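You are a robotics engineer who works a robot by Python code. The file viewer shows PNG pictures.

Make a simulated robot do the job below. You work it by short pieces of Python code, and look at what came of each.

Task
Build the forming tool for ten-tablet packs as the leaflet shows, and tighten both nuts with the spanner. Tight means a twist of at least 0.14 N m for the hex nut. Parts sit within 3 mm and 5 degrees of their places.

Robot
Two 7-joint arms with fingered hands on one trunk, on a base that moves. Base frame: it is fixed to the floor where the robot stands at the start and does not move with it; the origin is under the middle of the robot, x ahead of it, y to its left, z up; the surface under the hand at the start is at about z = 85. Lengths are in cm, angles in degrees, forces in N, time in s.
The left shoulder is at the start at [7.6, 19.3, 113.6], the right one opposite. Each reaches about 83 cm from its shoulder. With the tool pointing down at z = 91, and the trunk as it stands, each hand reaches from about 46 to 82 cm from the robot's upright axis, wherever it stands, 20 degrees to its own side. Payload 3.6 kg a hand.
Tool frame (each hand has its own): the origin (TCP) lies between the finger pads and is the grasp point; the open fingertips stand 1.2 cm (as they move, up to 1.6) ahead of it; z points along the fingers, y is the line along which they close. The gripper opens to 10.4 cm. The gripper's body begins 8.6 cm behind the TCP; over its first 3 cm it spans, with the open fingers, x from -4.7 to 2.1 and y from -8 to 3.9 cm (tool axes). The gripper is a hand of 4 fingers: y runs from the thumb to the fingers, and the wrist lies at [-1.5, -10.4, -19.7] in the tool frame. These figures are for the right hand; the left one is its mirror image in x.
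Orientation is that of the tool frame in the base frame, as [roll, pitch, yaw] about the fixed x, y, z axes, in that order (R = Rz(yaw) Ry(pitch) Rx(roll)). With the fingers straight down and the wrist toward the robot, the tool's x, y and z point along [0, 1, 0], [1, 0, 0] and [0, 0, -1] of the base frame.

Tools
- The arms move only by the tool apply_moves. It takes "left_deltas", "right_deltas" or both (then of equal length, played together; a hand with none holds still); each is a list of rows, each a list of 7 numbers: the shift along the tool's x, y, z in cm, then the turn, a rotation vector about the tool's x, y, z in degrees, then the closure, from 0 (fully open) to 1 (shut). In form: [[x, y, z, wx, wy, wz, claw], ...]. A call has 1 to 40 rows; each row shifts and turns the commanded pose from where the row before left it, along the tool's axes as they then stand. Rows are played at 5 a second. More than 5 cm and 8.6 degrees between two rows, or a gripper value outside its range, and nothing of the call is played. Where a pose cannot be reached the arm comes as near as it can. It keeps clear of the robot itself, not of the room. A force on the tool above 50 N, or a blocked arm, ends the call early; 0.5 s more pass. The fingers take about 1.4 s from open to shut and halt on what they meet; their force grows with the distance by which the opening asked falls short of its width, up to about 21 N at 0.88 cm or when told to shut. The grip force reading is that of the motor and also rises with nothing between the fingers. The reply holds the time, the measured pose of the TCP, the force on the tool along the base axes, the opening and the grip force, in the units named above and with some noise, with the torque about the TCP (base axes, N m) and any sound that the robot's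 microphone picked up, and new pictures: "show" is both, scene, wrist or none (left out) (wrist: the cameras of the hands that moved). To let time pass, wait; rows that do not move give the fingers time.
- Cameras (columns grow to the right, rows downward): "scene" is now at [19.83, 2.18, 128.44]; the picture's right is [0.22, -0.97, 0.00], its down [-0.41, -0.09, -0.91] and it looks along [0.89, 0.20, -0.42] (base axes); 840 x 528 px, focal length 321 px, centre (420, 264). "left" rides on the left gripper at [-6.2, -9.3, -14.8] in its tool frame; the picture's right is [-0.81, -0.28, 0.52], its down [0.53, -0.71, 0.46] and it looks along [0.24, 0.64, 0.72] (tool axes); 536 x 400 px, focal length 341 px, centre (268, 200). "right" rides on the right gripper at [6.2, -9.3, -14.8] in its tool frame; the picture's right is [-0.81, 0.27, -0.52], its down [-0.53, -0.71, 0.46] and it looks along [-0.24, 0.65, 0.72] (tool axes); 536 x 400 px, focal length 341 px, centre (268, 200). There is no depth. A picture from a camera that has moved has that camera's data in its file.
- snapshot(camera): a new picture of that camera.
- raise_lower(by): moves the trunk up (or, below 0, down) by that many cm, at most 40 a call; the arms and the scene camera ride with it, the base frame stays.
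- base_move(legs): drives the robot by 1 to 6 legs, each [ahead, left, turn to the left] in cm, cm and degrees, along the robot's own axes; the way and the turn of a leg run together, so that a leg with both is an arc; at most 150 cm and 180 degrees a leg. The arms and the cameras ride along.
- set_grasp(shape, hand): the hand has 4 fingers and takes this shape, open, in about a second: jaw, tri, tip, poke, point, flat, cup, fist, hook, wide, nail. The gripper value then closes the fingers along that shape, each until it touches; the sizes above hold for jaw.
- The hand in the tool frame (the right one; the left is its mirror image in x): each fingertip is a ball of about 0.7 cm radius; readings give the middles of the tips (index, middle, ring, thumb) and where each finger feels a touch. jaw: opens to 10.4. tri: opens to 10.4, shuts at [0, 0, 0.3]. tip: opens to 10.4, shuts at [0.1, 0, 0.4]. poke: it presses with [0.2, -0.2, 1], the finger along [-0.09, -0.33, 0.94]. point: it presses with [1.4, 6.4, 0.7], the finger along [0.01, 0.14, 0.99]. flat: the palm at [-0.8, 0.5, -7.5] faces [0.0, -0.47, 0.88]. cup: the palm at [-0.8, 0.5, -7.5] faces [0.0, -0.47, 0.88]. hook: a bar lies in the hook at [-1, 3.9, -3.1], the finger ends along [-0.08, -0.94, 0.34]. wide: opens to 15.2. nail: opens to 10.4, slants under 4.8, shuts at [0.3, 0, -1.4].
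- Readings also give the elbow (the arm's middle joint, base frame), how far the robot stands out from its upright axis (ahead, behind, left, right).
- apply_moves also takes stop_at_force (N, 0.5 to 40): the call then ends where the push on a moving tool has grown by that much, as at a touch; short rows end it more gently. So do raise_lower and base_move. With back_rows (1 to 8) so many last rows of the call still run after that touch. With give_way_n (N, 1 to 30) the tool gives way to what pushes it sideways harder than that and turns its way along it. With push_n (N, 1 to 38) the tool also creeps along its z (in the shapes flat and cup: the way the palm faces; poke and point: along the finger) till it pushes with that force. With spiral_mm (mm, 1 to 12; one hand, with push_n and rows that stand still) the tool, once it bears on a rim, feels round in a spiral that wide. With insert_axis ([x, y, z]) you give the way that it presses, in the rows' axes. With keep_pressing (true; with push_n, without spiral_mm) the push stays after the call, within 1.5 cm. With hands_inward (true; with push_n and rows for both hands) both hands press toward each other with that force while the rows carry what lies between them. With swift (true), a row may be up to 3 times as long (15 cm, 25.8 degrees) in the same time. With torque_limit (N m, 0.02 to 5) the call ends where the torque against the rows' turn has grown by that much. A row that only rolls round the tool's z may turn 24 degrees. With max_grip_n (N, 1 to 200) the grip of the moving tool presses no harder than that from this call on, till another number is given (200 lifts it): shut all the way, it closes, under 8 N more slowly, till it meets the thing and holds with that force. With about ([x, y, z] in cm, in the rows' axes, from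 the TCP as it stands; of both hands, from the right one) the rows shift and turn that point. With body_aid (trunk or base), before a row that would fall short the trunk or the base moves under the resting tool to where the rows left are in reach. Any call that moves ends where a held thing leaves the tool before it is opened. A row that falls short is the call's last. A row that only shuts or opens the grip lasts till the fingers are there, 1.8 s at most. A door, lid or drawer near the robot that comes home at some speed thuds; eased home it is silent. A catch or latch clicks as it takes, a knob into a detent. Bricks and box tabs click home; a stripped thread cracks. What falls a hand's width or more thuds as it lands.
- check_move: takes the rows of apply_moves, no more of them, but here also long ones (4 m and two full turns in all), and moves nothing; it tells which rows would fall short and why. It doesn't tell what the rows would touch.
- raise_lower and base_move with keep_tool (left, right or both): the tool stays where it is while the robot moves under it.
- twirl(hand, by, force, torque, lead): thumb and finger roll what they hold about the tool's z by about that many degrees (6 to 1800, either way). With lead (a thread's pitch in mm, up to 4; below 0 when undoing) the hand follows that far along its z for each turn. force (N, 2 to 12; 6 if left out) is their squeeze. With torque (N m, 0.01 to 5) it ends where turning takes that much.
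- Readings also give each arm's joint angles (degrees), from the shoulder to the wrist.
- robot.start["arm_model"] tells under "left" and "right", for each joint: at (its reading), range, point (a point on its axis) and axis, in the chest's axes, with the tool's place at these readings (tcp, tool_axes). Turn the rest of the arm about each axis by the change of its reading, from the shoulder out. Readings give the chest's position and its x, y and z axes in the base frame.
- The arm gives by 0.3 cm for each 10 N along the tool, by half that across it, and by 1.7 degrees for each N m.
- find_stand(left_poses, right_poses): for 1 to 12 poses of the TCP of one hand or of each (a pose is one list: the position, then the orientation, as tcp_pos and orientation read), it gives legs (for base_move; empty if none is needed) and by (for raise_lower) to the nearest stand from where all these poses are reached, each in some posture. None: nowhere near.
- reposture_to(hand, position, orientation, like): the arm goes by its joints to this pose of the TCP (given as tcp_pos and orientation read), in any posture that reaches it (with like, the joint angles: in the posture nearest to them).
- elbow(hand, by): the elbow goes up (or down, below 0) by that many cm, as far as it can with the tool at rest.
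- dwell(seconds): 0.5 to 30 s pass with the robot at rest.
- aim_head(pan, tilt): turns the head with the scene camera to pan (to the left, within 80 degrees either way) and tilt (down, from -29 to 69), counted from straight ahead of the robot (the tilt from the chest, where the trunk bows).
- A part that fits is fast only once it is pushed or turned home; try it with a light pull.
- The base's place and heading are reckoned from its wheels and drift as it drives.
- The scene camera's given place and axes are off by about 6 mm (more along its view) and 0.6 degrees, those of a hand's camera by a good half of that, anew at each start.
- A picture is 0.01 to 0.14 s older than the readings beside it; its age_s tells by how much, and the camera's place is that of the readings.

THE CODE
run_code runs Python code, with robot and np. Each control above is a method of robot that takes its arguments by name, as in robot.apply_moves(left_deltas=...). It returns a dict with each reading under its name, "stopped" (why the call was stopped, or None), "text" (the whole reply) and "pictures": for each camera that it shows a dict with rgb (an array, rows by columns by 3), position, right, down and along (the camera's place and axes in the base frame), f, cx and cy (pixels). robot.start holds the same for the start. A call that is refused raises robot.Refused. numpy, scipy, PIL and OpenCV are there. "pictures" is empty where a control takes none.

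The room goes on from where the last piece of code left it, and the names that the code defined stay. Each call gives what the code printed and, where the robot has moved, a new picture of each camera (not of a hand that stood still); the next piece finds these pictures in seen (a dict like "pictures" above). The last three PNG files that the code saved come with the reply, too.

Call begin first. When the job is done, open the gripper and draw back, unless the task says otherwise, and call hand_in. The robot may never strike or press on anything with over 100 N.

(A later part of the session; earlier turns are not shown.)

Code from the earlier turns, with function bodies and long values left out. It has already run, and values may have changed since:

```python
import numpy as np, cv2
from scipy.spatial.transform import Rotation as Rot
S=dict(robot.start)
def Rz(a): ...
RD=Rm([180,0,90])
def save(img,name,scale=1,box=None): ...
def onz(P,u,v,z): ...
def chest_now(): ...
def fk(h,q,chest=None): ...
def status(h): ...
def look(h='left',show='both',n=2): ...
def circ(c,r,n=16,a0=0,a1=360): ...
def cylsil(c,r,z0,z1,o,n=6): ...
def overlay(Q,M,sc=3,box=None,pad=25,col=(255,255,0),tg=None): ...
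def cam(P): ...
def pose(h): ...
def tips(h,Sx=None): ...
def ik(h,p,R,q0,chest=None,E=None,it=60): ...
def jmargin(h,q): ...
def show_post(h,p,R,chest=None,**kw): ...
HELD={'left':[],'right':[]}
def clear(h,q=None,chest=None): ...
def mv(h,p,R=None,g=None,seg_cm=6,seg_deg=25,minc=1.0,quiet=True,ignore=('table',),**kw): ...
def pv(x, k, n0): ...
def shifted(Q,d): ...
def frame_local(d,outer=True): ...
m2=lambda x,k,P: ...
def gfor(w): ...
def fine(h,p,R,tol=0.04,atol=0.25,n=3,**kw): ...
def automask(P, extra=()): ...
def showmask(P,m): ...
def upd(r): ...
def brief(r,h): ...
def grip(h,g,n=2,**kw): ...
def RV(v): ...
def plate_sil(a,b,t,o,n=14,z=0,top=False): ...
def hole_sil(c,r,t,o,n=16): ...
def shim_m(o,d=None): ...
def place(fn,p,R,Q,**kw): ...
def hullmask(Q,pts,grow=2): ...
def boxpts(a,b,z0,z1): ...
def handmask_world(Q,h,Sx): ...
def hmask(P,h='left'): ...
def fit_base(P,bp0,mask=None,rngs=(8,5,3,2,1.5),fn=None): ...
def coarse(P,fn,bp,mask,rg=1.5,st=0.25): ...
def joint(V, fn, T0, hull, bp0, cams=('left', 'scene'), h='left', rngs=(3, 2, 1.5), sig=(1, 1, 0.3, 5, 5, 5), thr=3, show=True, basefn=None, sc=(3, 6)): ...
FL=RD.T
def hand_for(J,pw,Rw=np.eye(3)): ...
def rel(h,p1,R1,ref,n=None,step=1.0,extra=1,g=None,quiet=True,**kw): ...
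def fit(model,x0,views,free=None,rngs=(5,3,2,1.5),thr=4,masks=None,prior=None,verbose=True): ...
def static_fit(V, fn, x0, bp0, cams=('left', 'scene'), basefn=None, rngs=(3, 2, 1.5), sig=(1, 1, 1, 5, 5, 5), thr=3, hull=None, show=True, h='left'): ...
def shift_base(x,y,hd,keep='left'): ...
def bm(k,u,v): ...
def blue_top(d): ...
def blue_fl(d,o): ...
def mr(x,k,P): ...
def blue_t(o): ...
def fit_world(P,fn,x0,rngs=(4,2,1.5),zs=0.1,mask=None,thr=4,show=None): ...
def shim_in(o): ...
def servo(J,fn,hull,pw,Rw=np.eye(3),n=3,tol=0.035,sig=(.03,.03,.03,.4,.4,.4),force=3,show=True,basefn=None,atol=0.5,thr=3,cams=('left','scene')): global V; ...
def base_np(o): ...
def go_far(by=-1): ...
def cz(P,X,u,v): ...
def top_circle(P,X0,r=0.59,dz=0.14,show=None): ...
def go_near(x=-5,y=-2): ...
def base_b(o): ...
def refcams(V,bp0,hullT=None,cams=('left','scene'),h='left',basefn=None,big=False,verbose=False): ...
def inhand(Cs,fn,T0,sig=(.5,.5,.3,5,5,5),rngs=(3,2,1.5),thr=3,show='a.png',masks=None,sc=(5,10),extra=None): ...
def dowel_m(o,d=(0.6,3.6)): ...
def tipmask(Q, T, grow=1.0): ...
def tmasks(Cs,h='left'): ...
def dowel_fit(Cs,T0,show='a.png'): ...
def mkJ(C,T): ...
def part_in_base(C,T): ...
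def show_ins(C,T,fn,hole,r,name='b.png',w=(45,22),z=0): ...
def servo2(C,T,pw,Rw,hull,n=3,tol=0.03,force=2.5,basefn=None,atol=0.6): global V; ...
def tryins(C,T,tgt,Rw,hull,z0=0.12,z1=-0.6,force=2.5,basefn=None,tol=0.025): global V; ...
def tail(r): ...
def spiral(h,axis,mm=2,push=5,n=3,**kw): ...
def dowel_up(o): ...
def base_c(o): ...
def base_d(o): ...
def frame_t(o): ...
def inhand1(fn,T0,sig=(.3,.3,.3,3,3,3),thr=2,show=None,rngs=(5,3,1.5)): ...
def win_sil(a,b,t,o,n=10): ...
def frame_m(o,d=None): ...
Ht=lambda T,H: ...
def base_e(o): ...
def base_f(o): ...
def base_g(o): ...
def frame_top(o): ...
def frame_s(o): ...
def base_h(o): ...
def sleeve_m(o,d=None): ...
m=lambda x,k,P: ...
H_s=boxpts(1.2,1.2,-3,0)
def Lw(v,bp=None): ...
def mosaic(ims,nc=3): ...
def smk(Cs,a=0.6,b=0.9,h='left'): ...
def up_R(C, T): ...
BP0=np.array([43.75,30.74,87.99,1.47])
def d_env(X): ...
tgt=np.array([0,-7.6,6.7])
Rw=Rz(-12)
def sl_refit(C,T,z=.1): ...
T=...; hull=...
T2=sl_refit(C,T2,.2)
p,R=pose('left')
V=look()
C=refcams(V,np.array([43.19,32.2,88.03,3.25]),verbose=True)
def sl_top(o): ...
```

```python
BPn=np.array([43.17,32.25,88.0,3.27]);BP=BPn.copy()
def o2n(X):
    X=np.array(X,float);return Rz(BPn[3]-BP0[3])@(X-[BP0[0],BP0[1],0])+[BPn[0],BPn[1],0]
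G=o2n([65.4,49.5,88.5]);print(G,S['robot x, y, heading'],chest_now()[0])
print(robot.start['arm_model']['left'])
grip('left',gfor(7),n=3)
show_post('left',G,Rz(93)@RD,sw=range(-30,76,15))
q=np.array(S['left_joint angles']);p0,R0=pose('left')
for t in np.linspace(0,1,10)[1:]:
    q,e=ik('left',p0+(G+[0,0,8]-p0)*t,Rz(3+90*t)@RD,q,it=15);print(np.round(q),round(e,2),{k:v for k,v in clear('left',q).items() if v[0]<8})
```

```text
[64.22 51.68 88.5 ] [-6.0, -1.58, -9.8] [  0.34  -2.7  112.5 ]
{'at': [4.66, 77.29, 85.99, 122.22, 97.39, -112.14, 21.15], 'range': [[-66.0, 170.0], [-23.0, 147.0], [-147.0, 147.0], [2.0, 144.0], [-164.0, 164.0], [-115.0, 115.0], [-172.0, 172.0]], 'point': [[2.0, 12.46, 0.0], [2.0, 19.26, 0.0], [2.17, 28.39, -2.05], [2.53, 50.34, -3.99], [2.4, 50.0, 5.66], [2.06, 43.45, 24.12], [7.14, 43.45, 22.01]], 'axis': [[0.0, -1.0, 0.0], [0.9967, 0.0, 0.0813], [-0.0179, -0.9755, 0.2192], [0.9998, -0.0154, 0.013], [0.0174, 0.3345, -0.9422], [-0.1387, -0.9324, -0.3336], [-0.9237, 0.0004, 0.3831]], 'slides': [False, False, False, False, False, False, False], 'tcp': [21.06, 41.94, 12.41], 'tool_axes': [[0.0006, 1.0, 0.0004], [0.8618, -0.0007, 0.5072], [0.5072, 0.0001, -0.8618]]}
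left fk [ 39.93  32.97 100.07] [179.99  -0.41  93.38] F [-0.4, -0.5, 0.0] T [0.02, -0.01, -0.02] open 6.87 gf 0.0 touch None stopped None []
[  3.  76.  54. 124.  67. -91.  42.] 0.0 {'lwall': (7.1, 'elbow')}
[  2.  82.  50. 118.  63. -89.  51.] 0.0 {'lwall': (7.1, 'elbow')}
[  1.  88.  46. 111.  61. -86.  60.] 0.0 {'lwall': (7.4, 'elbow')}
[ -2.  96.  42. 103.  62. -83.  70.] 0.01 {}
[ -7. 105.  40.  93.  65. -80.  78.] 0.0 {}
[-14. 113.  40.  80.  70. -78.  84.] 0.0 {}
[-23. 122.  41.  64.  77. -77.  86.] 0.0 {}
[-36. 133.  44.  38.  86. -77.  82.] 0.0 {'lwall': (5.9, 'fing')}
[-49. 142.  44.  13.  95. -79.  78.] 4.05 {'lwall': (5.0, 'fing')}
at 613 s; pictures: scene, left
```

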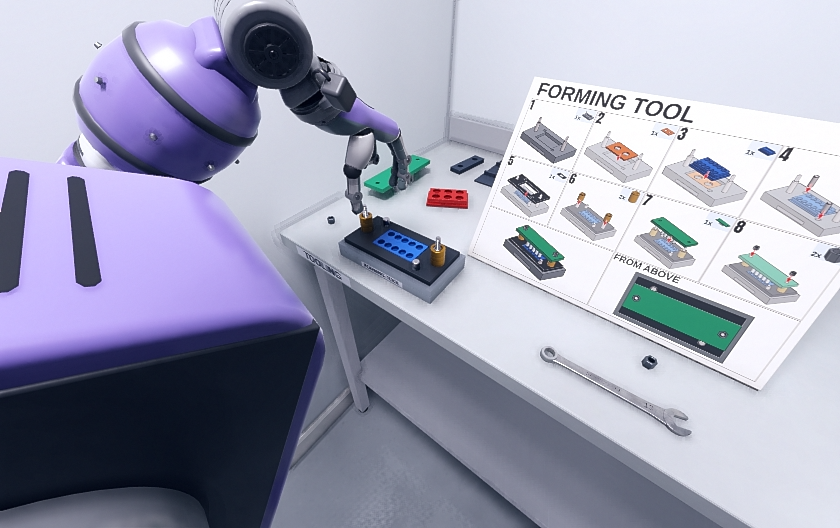

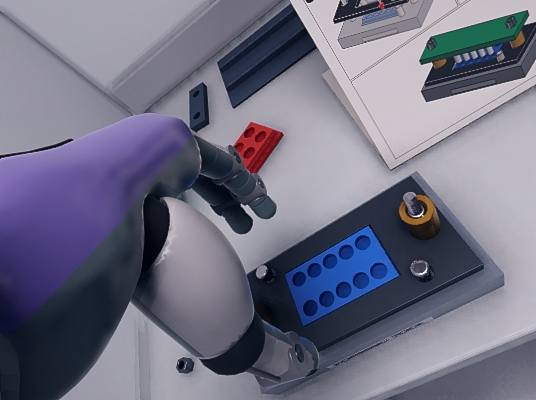

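```python
def sim(h,W,chest=None,q=None,n=5,lim=8):
    q=np.array(S[h+'_joint angles']) if q is None else q
    chest=chest or chest_now();p0,R0=fk(h,q,chest)[:2]
    for p1,R1 in W:
        p1=np.array(p1,float);rv=Rot.from_matrix(R0.T@R1).as_rotvec();worst={}
        for t in np.linspace(0,1,n+1)[1:]:
            q,e=ik(h,p0+(p1-p0)*t,R0@Rot.from_rotvec(rv*t).as_matrix(),q,chest,it=15)
            for k,v in clear(h,q,chest).items():
                if k not in worst or v<worst[k]:worst[k]=v
        print(np.round(p1,1),np.round(q),'err',round(e,2),'jm',round(jmargin(h,q).min()),{k:v for k,v in worst.items() if v[0]<lim});p0,R0=p1,R1
    return q
q1=sim('left',[([56,45,100],Rz(60)@RD)])
c,Rc=chest_now();ch=(c+[10,0,0],Rc)
q2,e=ik('left',np.array([56,45,100.]),Rz(60)@RD,q1,ch,it=40);print(np.round(q2),e,clear('left',q2,ch))
q3=sim('left',[(G+[0,0,9],Rz(93)@RD),(G,Rz(93)@RD),(G+[0,0,9],Rz(93)@RD),([56,42,100],Rz(40)@RD),([43,32,98],Rz(3)@RD)],ch,q2)
```

```text
[ 56.  45. 100.] [-12. 112.  41.  81.  70. -80.  80.] err 0.0 jm 35 {'lwall': (7.1, 'elbow')}
[   8.   89.   39.  106.   56. -100.   78.] 0.002273311416050524 {'leaf': (10.7, 'hand4'), 'lwall': (7.8, 'elbow'), 'bwall': (35.8, 'fing'), 'table': (13.8, 'tip')}
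[64.2 51.7 97.5] [-20. 120.  36.  62.  78. -86.  98.] err 0.0 jm 27 {'lwall': (4.0, 'fing')}
[64.2 51.7 88.5] [-32. 120.  36.  63.  79. -76. 106.] err 0.0 jm 27 {'lwall': (4.0, 'fing'), 'table': (2.3, 'tip')}
[64.2 51.7 97.5] [-20. 120.  36.  62.  78. -86.  98.] err 0.0 jm 27 {'lwall': (4.0, 'fing'), 'table': (4.1, 'tip')}
[ 56.  42. 100.] [ 17.  82.  36. 111.  57. -96.  59.] err 0.0 jm 19 {'lwall': (5.8, 'fing')}
[43. 32. 98.] [  16.   54.   59.  142.   70. -110.   29.] err 0.0 jm 2 {}
at 613 s; pictures: none, as the robot has not moved
```

```python
ok=mv('left',[56,45,100],Rz(60)@RD,minc=3)
if ok:
    shift_base(4,-1.6,-9.8)
    ok=mv('left',[60,50,99],Rz(93)@RD,minc=3);status('left')
V=look();Vg=[V]
```

```text
base [4.34, -1.97, -9.8] None [ 56.3   44.92 100.02]
  q [0.4, 88.9, 46.9, 106.3, 56.1, -99.3, 77.7] elbow [23.36, 45.92, 111.87] {'leaf': (10.6, 'hand4'), 'lwall': (7.9, 'elbow'), 'bwall': (35.5, 'fing'), 'table': (13.8, 'tip')}
  q [-12.8, 109.4, 41.4, 78.7, 68.4, -97.7, 102.5] elbow [30.63, 42.69, 119.14] {'leaf': (12.1, 'hand4'), 'lwall': (5.5, 'fing'), 'bwall': (26.4, 'hand4'), 'table': (12.7, 'tip')}
at 622 s; pictures: scene, right, left
```

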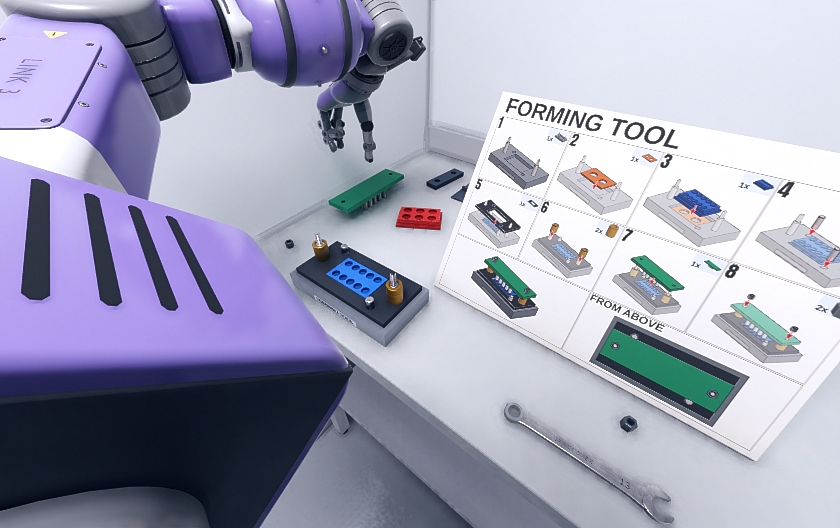

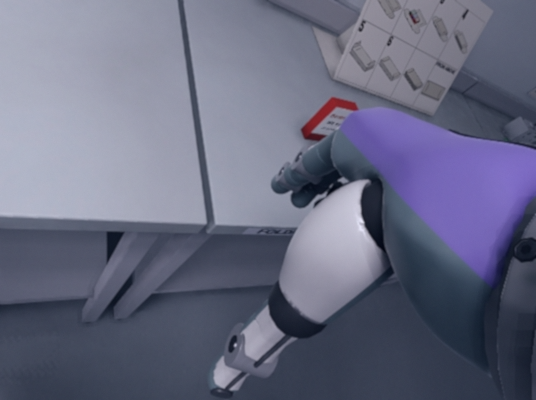

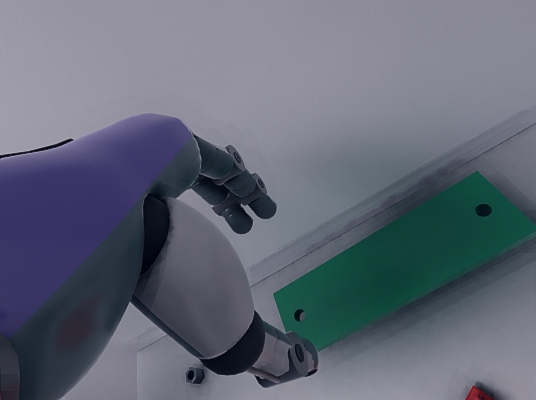

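```python
Q=cam(V['left'])
for z in(88.2,88.5,88.8):
    a,b=onz(Q,300,315,z),onz(Q,483,210,z);print(z,a,b,np.linalg.norm(a-b),[onz(Q,*u,z) for u in((274,293),(477,171))])
mv('left',[63,50,97],Rz(93)@RD,minc=3);Vg.append(look())
mv('left',[61,50.5,94],Rz(80)@RD,minc=3);Vg.append(look())
save(mosaic([v['left'] for v in Vg],2),'a.png')
```

```text
88.2 [56.74 51.44 88.2 ] [72.17 52.51 88.2 ] 15.471631446961226 [array([55.04, 54.17, 88.2 ]), array([73.58, 55.4 , 88.2 ])]
88.5 [56.86 51.32 88.5 ] [72.11 52.38 88.5 ] 15.28811865002577 [array([55.18, 54.02, 88.5 ]), array([73.5 , 55.24, 88.5 ])]
88.8 [56.98 51.2  88.8 ] [72.05 52.25 88.8 ] 15.104605853090318 [array([55.32, 53.87, 88.8 ]), array([73.42, 55.08, 88.8 ])]
at 624 s; pictures: scene, left, a.png
```

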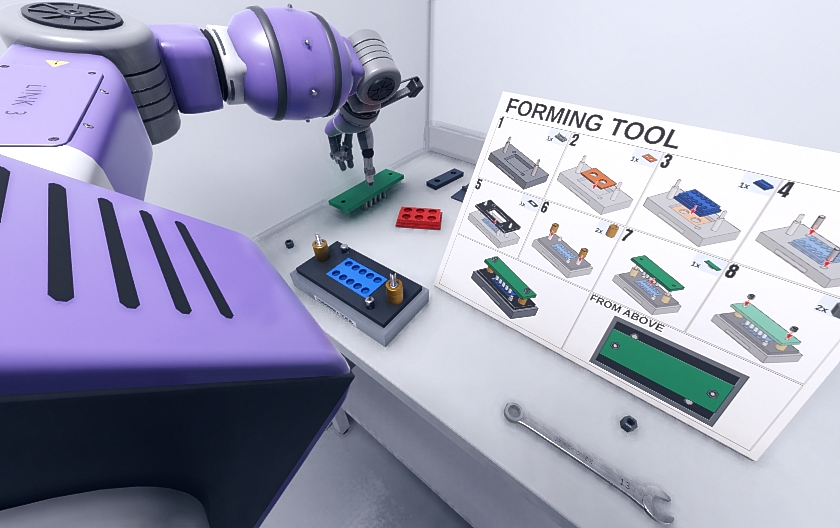

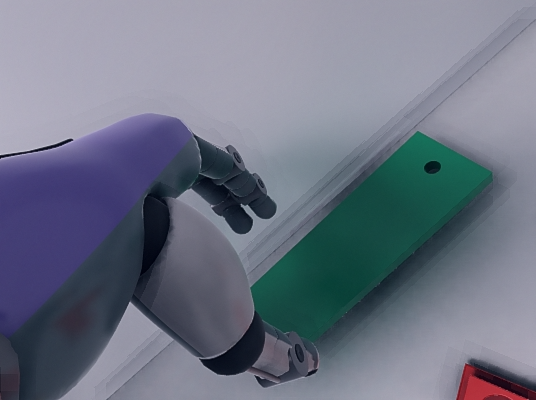

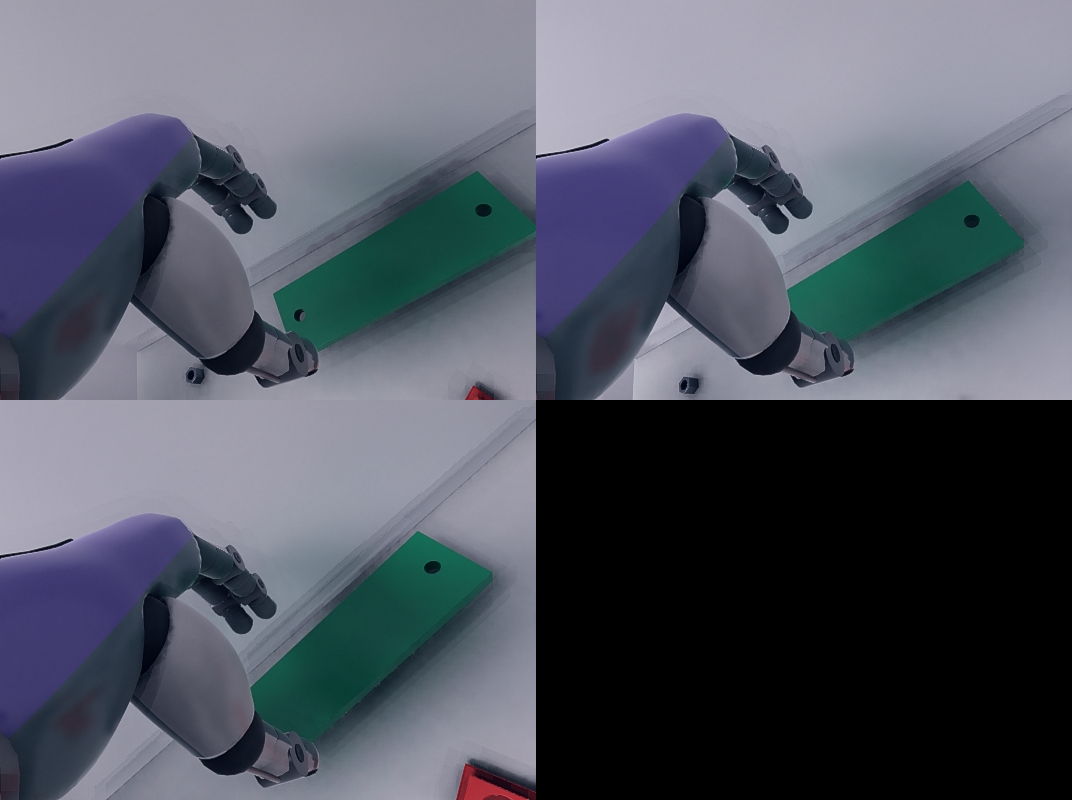

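```python
GRN=[2.8,9.2,0.8,0.46]
def green_m(o,d=None):
    a,b,t,hr=GRN if d is None else d
    return np.vstack([plate_sil(a,b,t,o,20),circ([0,7.6,0],hr,14),circ([0,-7.6,0],hr,14)])
Ps=[v['left'] for v in Vg]
def m(x,k,P):
    Q=cam(P);return Q,place(lambda o:green_m(o,x[4:8]),x[:3]+(x[8+3*(k-1):8+3*k] if k else 0),Rz(x[3]),Q)
x=fit(m,np.r_[64.48,51.85,88.6,94,GRN,np.zeros(6)],Ps,masks=[automask(P) for P in Ps],rngs=(6,4,2,1.5),thr=3,prior=lambda x:0.4*x[8:]/0.05);print(x,fit.sd)
save(mosaic([overlay(*m(x,k,Ps[k]),3) for k in range(2)],2),'a.png')
```

```text
n [97, 66, 68] med [0.07 0.07 0.06]
[64.48 51.78 88.75 93.83  2.77  9.18  1.02  0.47 -0.04 -0.   -0.01 -0.02 -0.   -0.03] [0.   0.01 0.02 0.03 0.01 0.01 0.04 0.   0.01 0.02 0.03 0.01 0.02 0.03]
at 624 s; pictures: a.png
```

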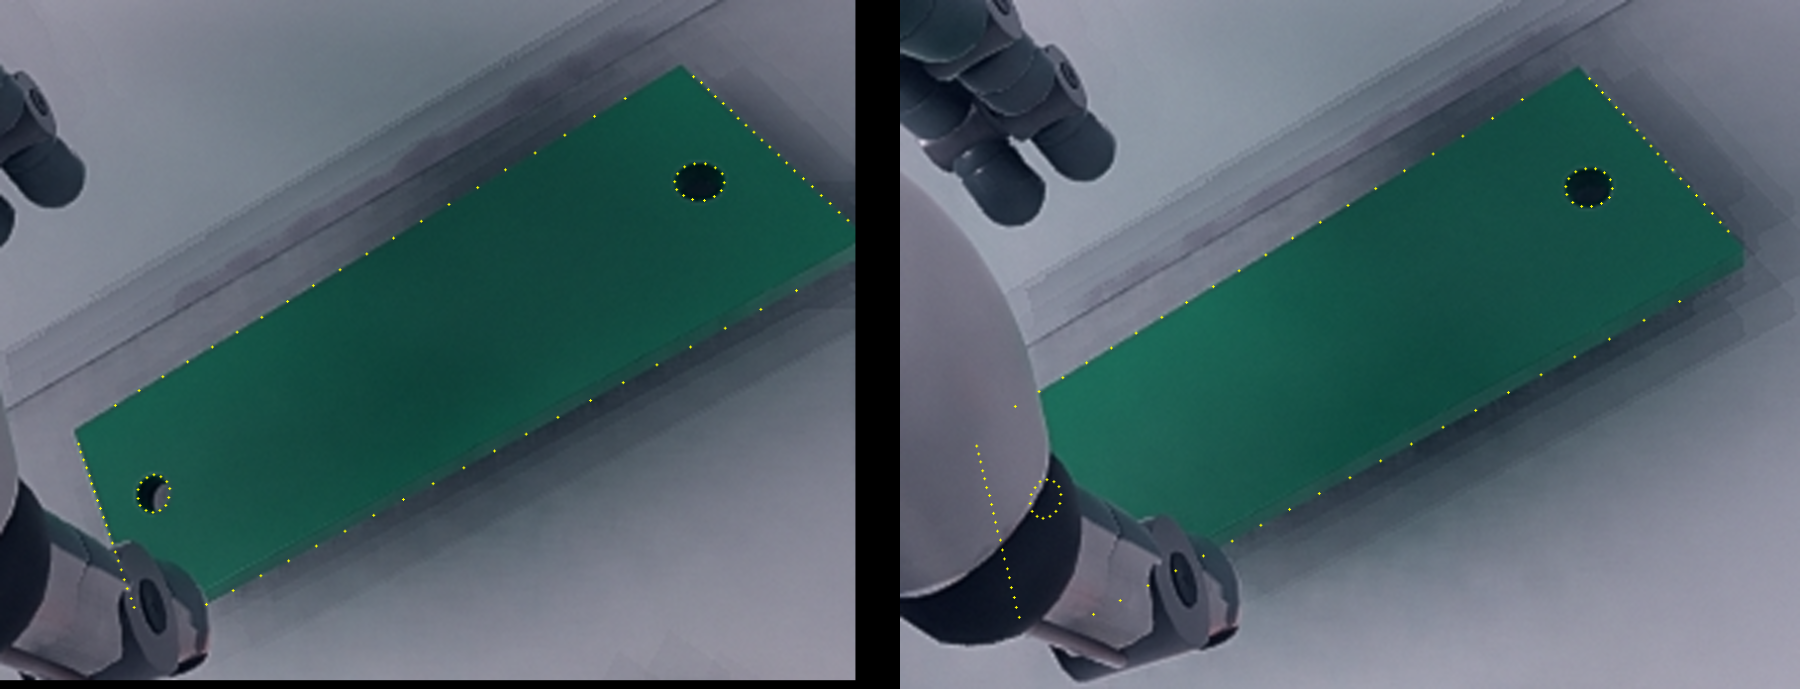

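```python
GRN=[2.77,9.18,1.0,0.47];Gp=np.array([64.46,51.78,88.72]);Rg=Rz(93.83)@RD
mv('left',Gp+[0,-0.1,3.0],Rg,minc=2)
V=look();x=fit_world(V['left'],green_m,np.r_[Gp,93.83]);Gp=x[:3].copy();Rg=Rz(x[3])@RD
p,R=pose('left');r=rel('left',Gp+[0,-0.08,-0.15],Rg,(p,R),step=0.6,stop_at_force=3,quiet=False);status('left')
V=look();x=fit_world(V['left'],green_m,np.r_[Gp,x[3]],show='a.png');p,R=pose('left');print('plate in tool',R.T@(x[:3]-p),tips('left'))
```

```text
n [57] med [0.1]
fit [64.52 51.68 88.79 93.78]
left fk [64.46 51.53 88.72] [-179.82    0.25 -176.35] F [0.4, 0.4, 0.7] T [0.01, 0.01, 0.0] open 6.87 gf 0.1 touch None stopped None []
  q [-33.6, 118.3, 39.9, 62.9, 76.5, -78.2, 105.9] elbow [35.8, 39.16, 116.41] {'leaf': (10.4, 'wrist'), 'lwall': (4.1, 'fing'), 'bwall': (22.0, 'hand4'), 'table': (2.5, 'tip')}
n [53] med [0.13]
fit [64.55 51.67 88.81 93.83]
plate in tool [-0.1   0.13 -0.09] [[-0.84  4.16  0.44]
 [ 0.87  4.18  0.35]
 [ 2.51 -0.71 -5.62]
 [-0.03 -4.31  0.29]]
at 628 s; pictures: scene, left, a.png
```

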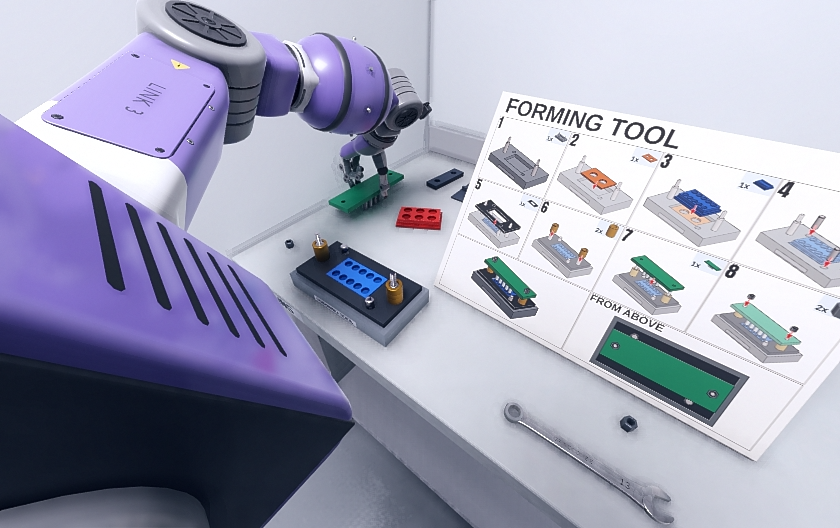

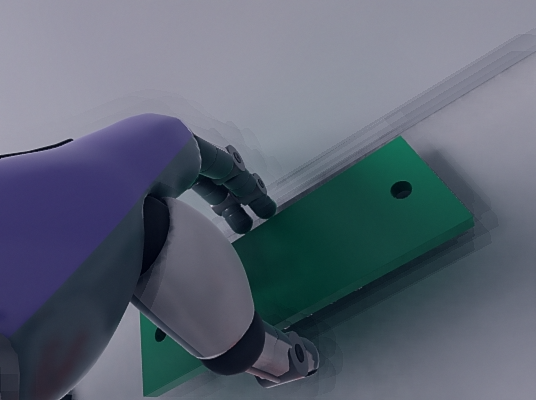

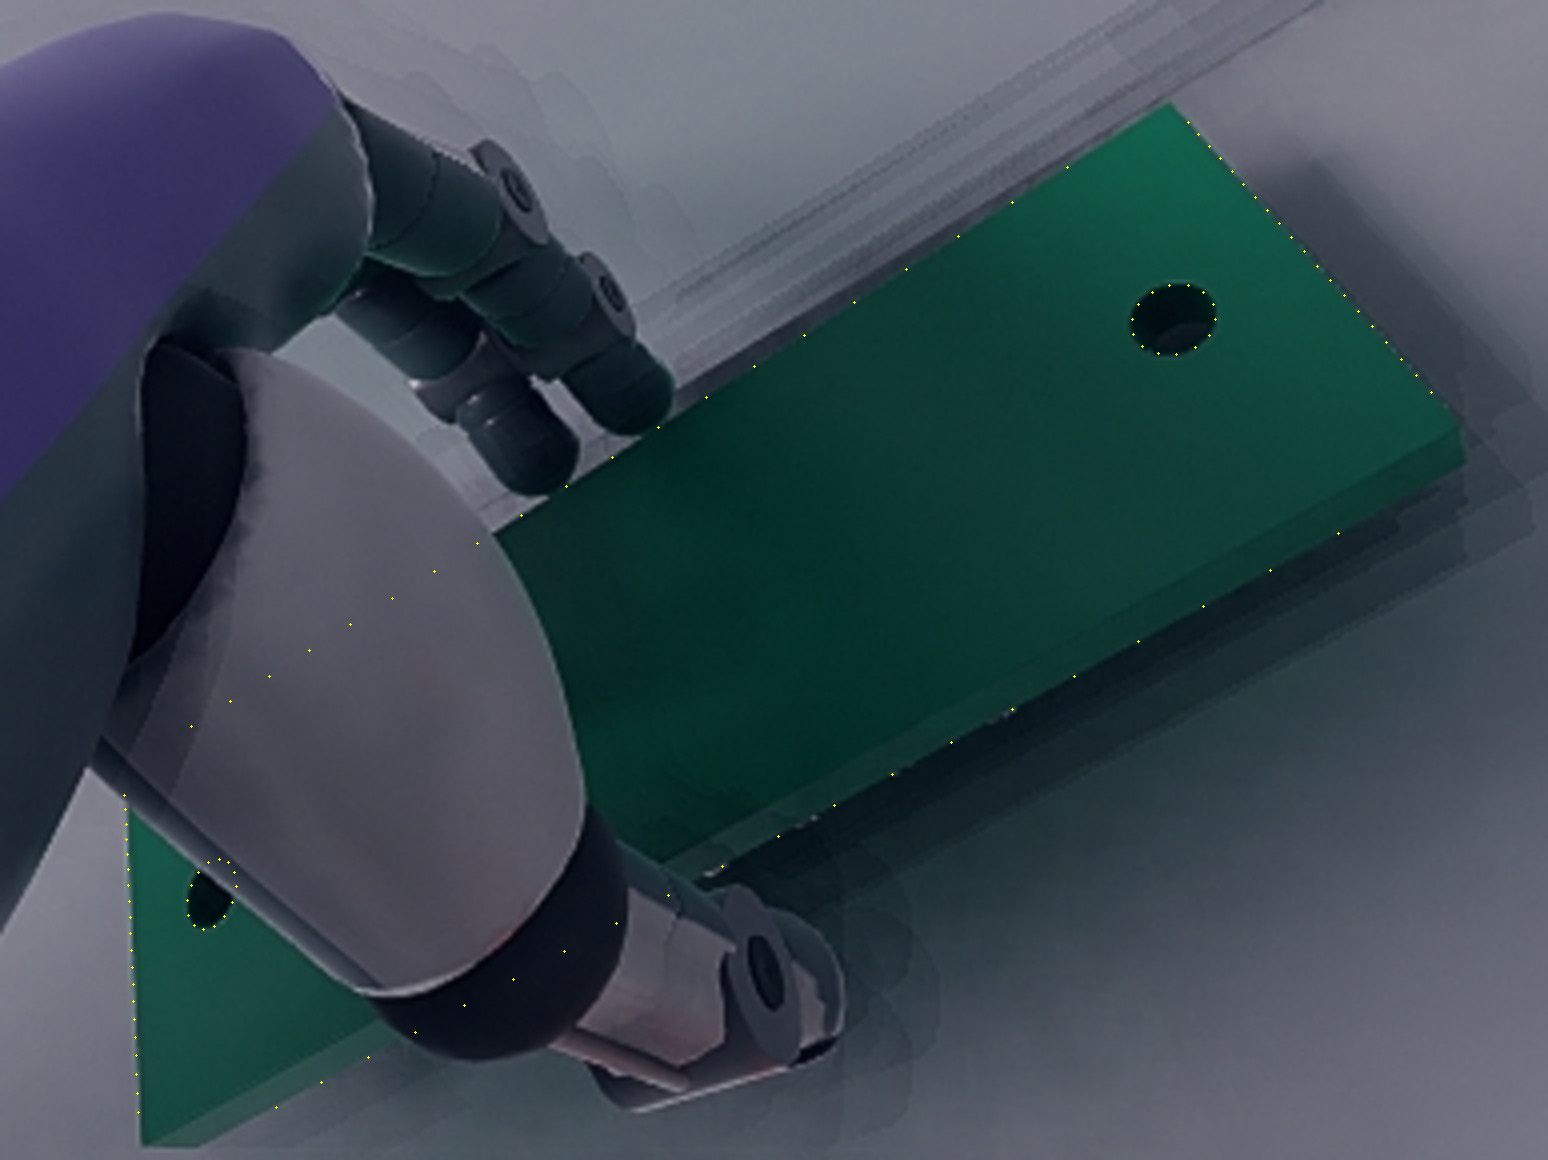

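```python
p,R=pose('left');r=rel('left',p+R@np.array([-0.1,0.13,0.0]),R,(p,R),step=0.3)
grip('left',1.0,n=3,max_grip_n=12)
p,R=pose('left');r=rel('left',p+[0,0,1.2],R,(p,R),step=0.3,quiet=False,extra=3)
T=inhand1(green_m,(np.array([0,0.05,-0.09]),FL),show='a.png')
```

```text
left fk [64.52 51.72 88.7 ] [-179.98    0.2  -176.34] F [-0.2, 0.5, -0.5] T [0.06, 0.0, 0.01] open 4.97 gf 11.8 touch [[-0.92, 2.76, 0.38], [0.92, 2.83, 0.38], None, [0.02, -2.79, 0.32]] stopped None []
left fk [64.53 51.76 89.85] [-179.8     0.24 -176.21] F [0.0, -0.3, -3.1] T [-0.02, 0.0, 0.0] open 4.96 gf 12.2 touch [[-0.89, 2.8, 0.28], [0.93, 2.83, 0.4], None, [-0.01, -2.75, 0.25]] stopped None []
n [50] med [0.1]
in hand [-0.01 -0.05 -0.04] rot [-0.01 -0.39  0.17] extra [] sd [0.01 0.02 0.07 0.57 0.37 0.17]
at 632 s; pictures: scene, left, a.png
```

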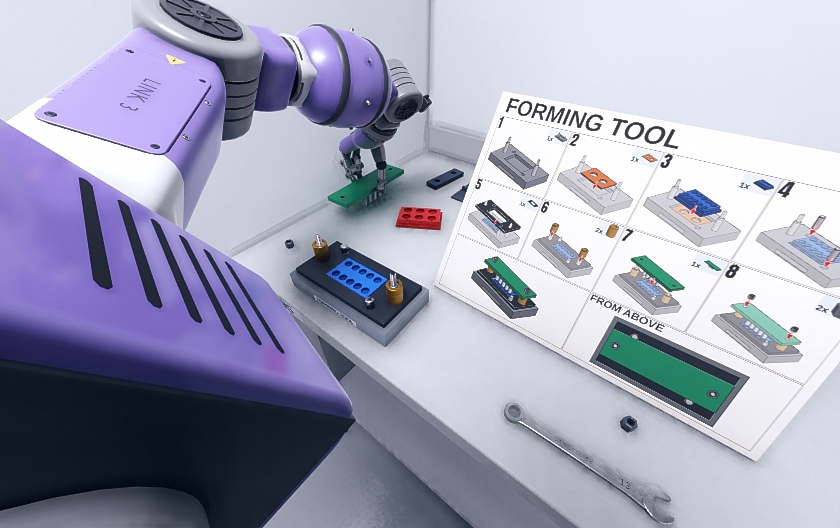

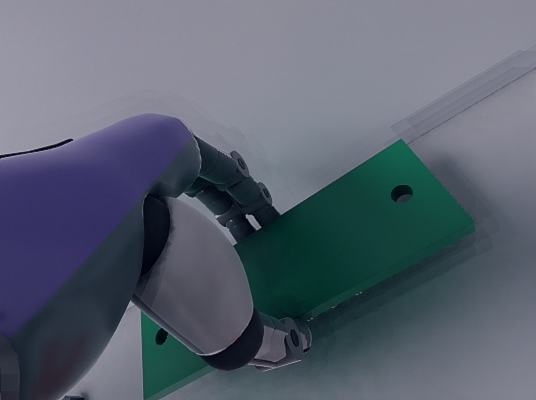

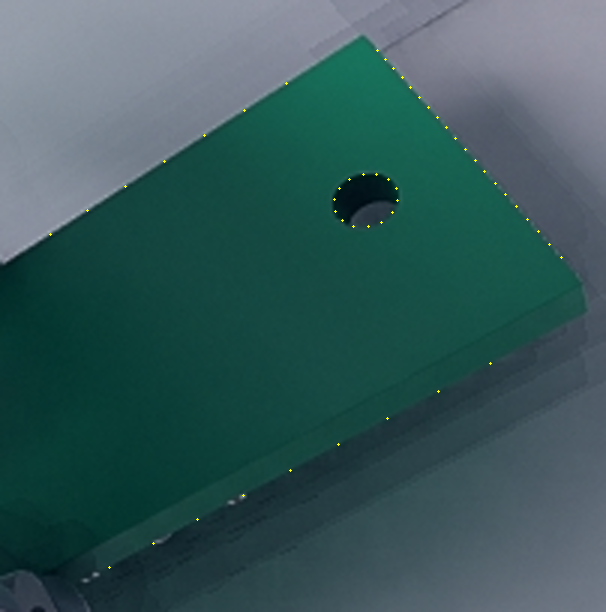

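```python
HELD['left']=[([sx*8,sy*1.6,0.5],1.8) for sx in(1,-1) for sy in(1,-1)]+[([sx*3,0,2.2],1.8) for sx in(1,-1)]
H_g=np.vstack([boxpts(2.8,9.2,-1,0),boxpts(2.0,3.8,-3.7,0)])
ok=mv('left',[63.5,50.5,99.5],Rg,minc=2,step=2)
ok=ok and mv('left',[56,45,100],Rz(60)@RD,minc=2,step=2,astep=4)
if ok:
    shift_base(-5.5,-1.6,-9.8)
    T=inhand1(green_m,T)
    ok=mv('left',[43.2,32.3,99.5],Rz(3.3)@RD,minc=2,step=2,astep=4);status('left')
    V=look();T=inhand1(green_m,T)
```

```text
base [-5.74, -1.27, -9.6] None [ 55.85  45.02 100.16]
  q [-9.9, 111.5, 41.0, 82.7, 69.8, -81.2, 79.7] elbow [20.92, 42.48, 119.37] {'leaf': (10.9, 'hand4'), 'lwall': (9.3, 'held'), 'bwall': (31.2, 'held'), 'table': (11.2, 'held')}
n [50] med [0.06]
in hand [ 0.02 -0.07 -0.02] rot [-0.24  0.23 -0.14] extra [] sd [0.01 0.02 0.07 0.54 0.37 0.17]
  q [9.1, 77.0, 48.5, 125.2, 71.0, -88.1, 36.4] elbow [10.78, 46.54, 105.95] {'leaf': (11.3, 'held'), 'lwall': (7.0, 'elbow'), 'bwall': (48.0, 'hand3'), 'table': (10.5, 'held')}
n [50] med [0.06]
in hand [ 0.01 -0.1  -0.03] rot [-0.14  2.    0.11] extra [] sd [0.01 0.02 0.07 0.51 0.36 0.16]
at 646 s; pictures: scene, right, left
```

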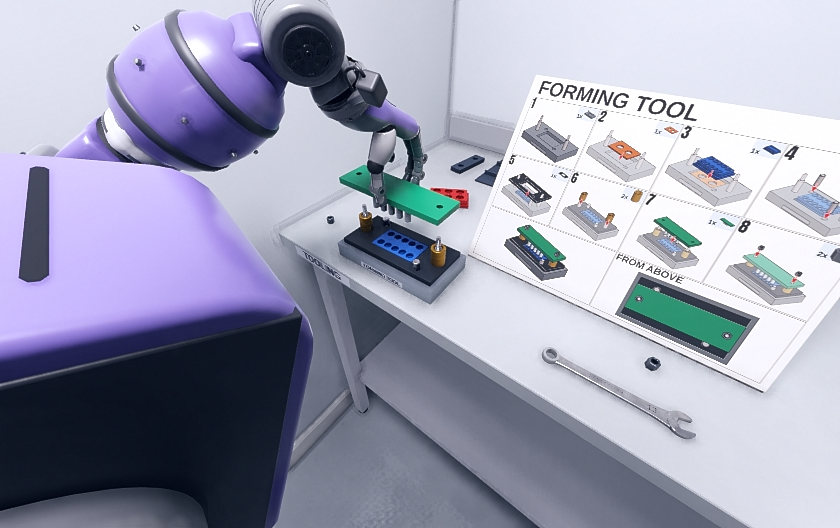

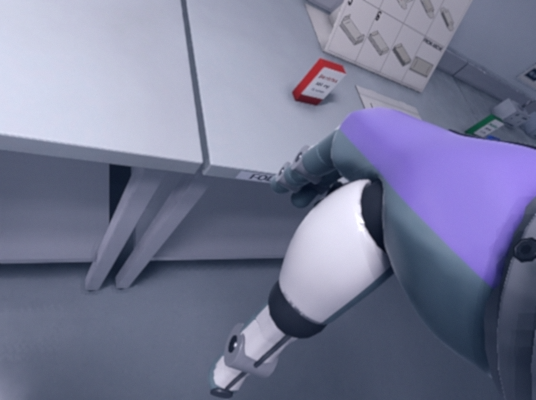

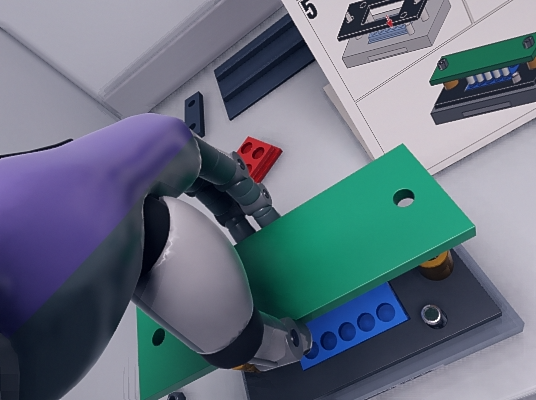

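```python
C=refcams(V,BP,H_g@T[1].T+T[0],big=True,verbose=True);print(C['bp'])
J=joint(V,green_m,T,H_g,C['bp'],sig=(.1,.1,.15,1.5,1.5,1),thr=2,rngs=(3,2,1.5))
```

```text
n [105] med [0.24]
n [105, 231] med [0.22 0.18]
[43.27 32.3  88.02  3.32]
n [105, 234, 50, 88] med [0.21 0.18 0.09 0.08]
base [43.27 32.29 88.02  3.33  0.17  0.02] part in tool [ 0.01 -0.1  -0.01] [ 0.04 -0.29  0.08] sd [0.01 0.01 0.02 0.27 0.13 0.11]
part in base [-0.2   0.01 11.56] [ 1.23 -0.18 -0.04] cam [-0.05 -0.03  0.11  0.03 -0.06 -0.08]
at 646 s; pictures: a.png
```

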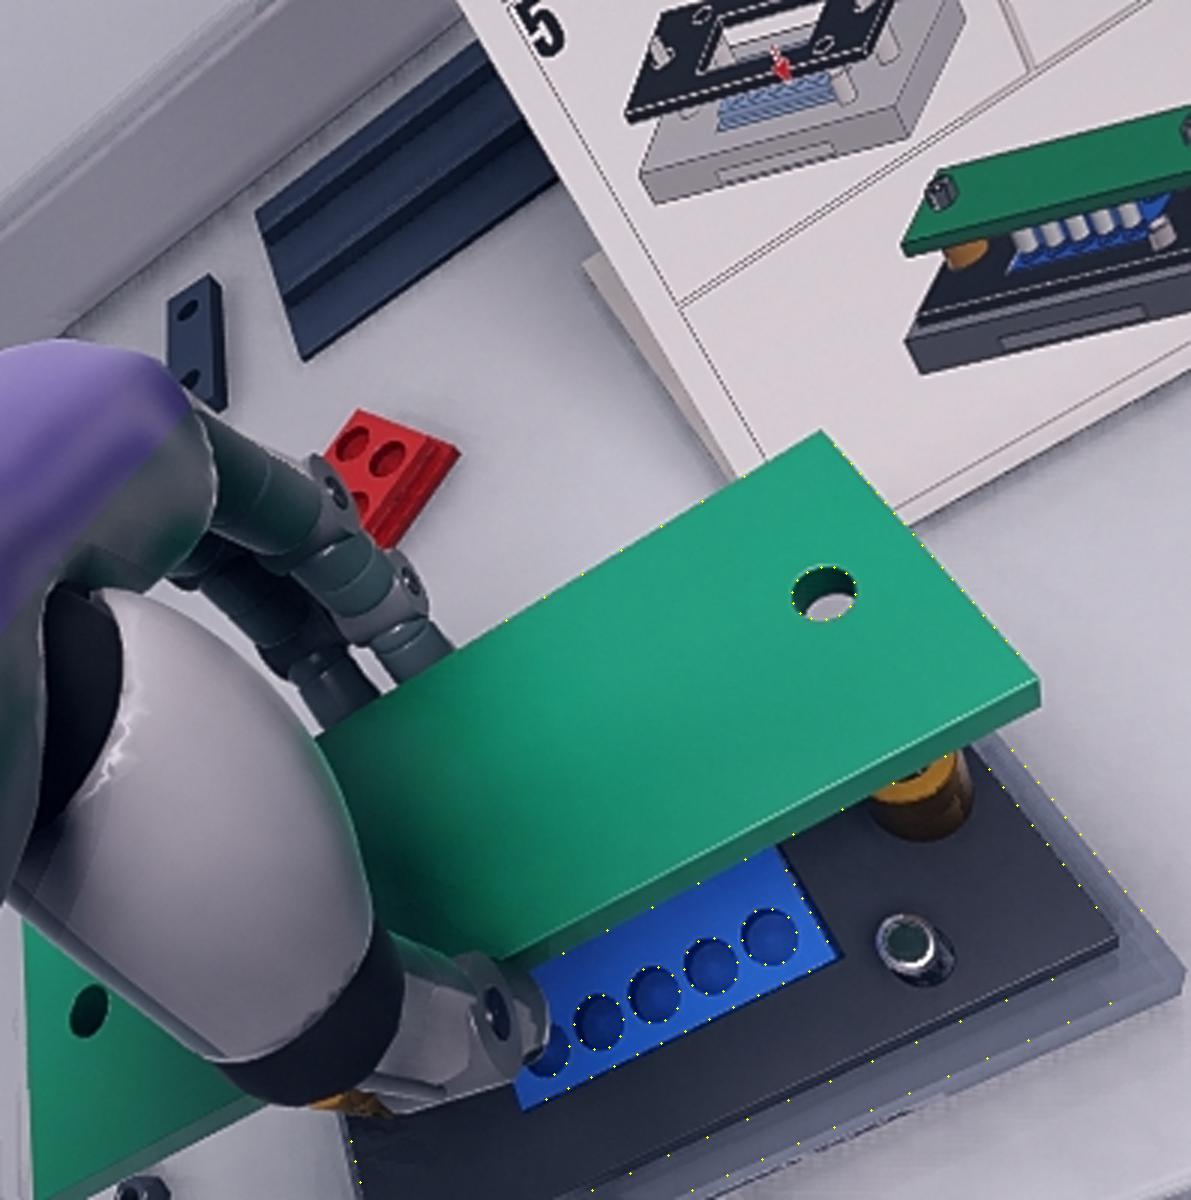

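```python
BPn=np.r_[J['bp'][:2],88.0,J['bp'][3]];BP=BPn.copy()
J=servo(J,green_m,H_g,np.array([0,0,8.8]),sig=(.05,.05,.05,.7,.7,.7),thr=2,n=1,show=False)
J=servo(J,green_m,H_g,np.array([0,0,7.0]),sig=(.05,.05,.05,.7,.7,.7),thr=2,n=3,tol=0.025,atol=0.25)
```

```text
n [72, 179, 50, 81] med [0.24 0.16 0.06 0.13]
base [43.25 32.32 87.95  3.42  0.12  0.  ] part in tool [ 0.02 -0.1  -0.01] [-0.05  0.07  0.13] sd [0.01 0.01 0.02 0.27 0.14 0.11]
part in base [-0.04 -0.07  8.81] [-0.09  0.04 -0.21] cam [-0.11 -0.03  0.1  -0.09  0.01  0.07]
n [58, 139, 50, 81] med [0.25 0.17 0.05 0.16]
base [43.3  32.21 88.03  3.44  0.11  0.01] part in tool [-0.   -0.07  0.01] [ 0.25 -1.47 -0.52] sd [0.01 0.01 0.02 0.27 0.14 0.11]
part in base [ 0.08 -0.02  6.98] [-1.69  0.22  0.27] cam [-0.07 -0.15  0.19 -0.12 -0.03  0.06]
n [61, 144, 50, 79] med [0.23 0.16 0.06 0.17]
base [43.32 32.23 88.06  3.36  0.09  0.01] part in tool [-0.01 -0.07  0.03] [-0.05 -0.11 -0.04] sd [0.01 0.01 0.02 0.27 0.15 0.11]
part in base [ 0.03 -0.01  7.  ] [ 0.12 -0.16 -0.15] cam [-0.05 -0.13  0.22 -0.13 -0.01  0.02]
n [61, 140, 50, 79] med [0.28 0.17 0.07 0.18]
base [43.31 32.18 88.05  3.39  0.07  0.  ] part in tool [-0.01 -0.06  0.02] [ 0.09 -0.08  0.06] sd [0.01 0.01 0.02 0.27 0.15 0.11]
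part in base [0.06 0.01 7.01] [-0.04 -0.05  0.26] cam [-0.05 -0.16  0.2  -0.15 -0.04  0.05]
at 652 s; pictures: scene, left, a.png
```

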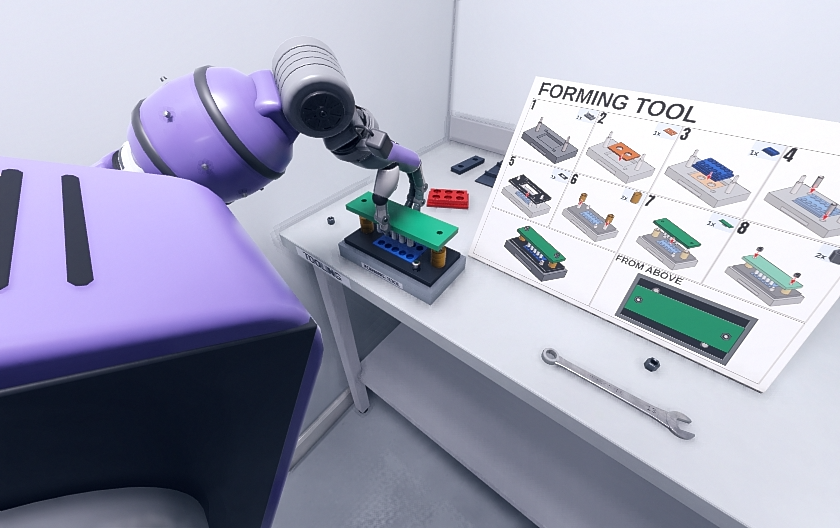

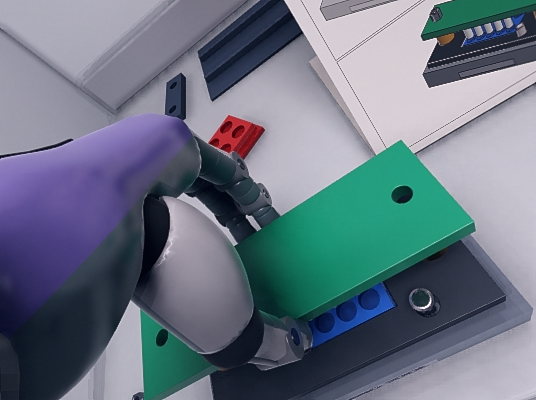

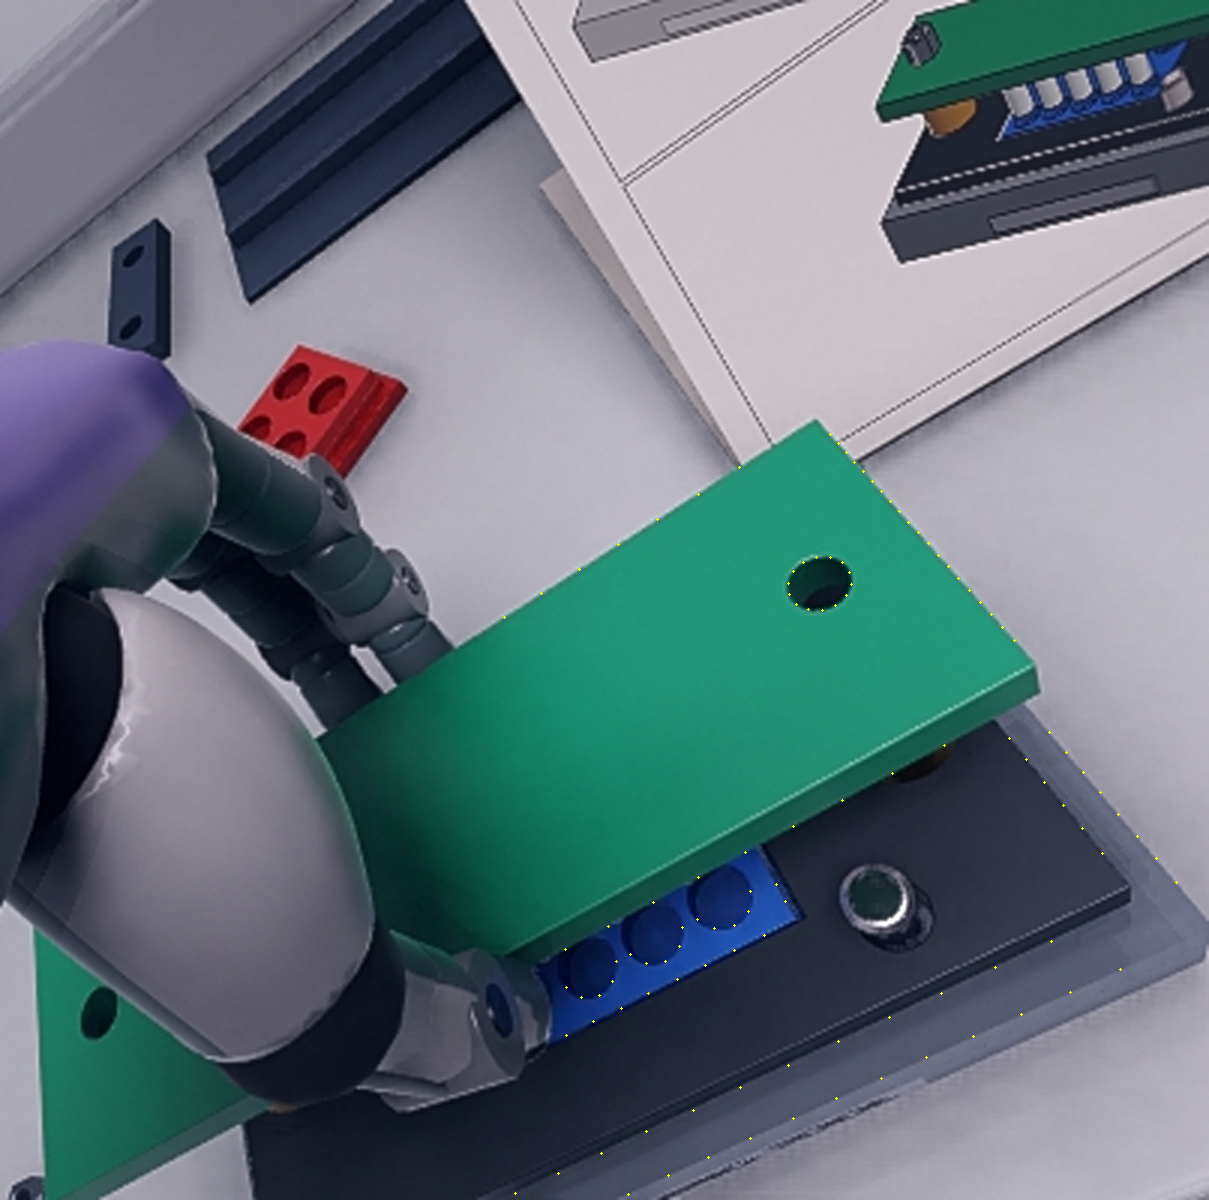

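```python
J0=dict(J)
r=rel('left',*hand_for(J,np.array([0.02,0,6.85])),J['hand'],step=0.1,stop_at_force=2.5)
V=look();J=joint(V,green_m,J['T'],H_g,J['bp'],sig=(.05,.05,.05,.7,.7,.7),thr=2,rngs=(3,2,1.5),show=False)
r=rel('left',*hand_for(J,np.array([0,0,6.0])),J['hand'],step=0.08,stop_at_force=2.5,quiet=False)
V=look();J=joint(V,green_m,J['T'],H_g,J['bp'],sig=(.05,.05,.1,1.5,1.5,.7),thr=2,rngs=(4,3,2,1.5),sc=(2,5))
```

```text
n [54, 129, 50, 78] med [0.19 0.14 0.05 0.18]
base [43.26 32.25 87.97  3.36  0.1   0.01] part in tool [-0.01 -0.07  0.03] [-0.12  0.07 -0.04] sd [0.01 0.01 0.02 0.27 0.15 0.11]
part in base [-0.06  0.03  6.82] [ 0.16 -0.04 -0.14] cam [-0.1  -0.1   0.13 -0.12  0.06  0.02]
left fk [43.37 32.23 94.08] [-179.86   -0.13   93.08] F [0.4, -0.5, -2.4] T [-0.04, -0.04, 0.04] open 4.91 gf 12.3 touch [[-0.93, 2.65, 0.37], [0.87, 2.75, 0.35], None, [0.01, -2.88, 0.3]] stopped None []
n [50, 100, 50, 73] med [0.23 0.12 0.05 0.13]
base [43.29 32.22 88.    3.4   0.07 -0.  ] part in tool [ 0.04 -0.07  0.04] [-0.07  0.62  0.12] sd [0.01 0.01 0.03 0.29 0.16 0.11]
part in base [0.02 0.06 6.05] [ 0.71 -0.14 -0.25] cam [-0.07 -0.12  0.15 -0.13 -0.    0.02]
at 656 s; pictures: scene, left, a.png, b.png
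```

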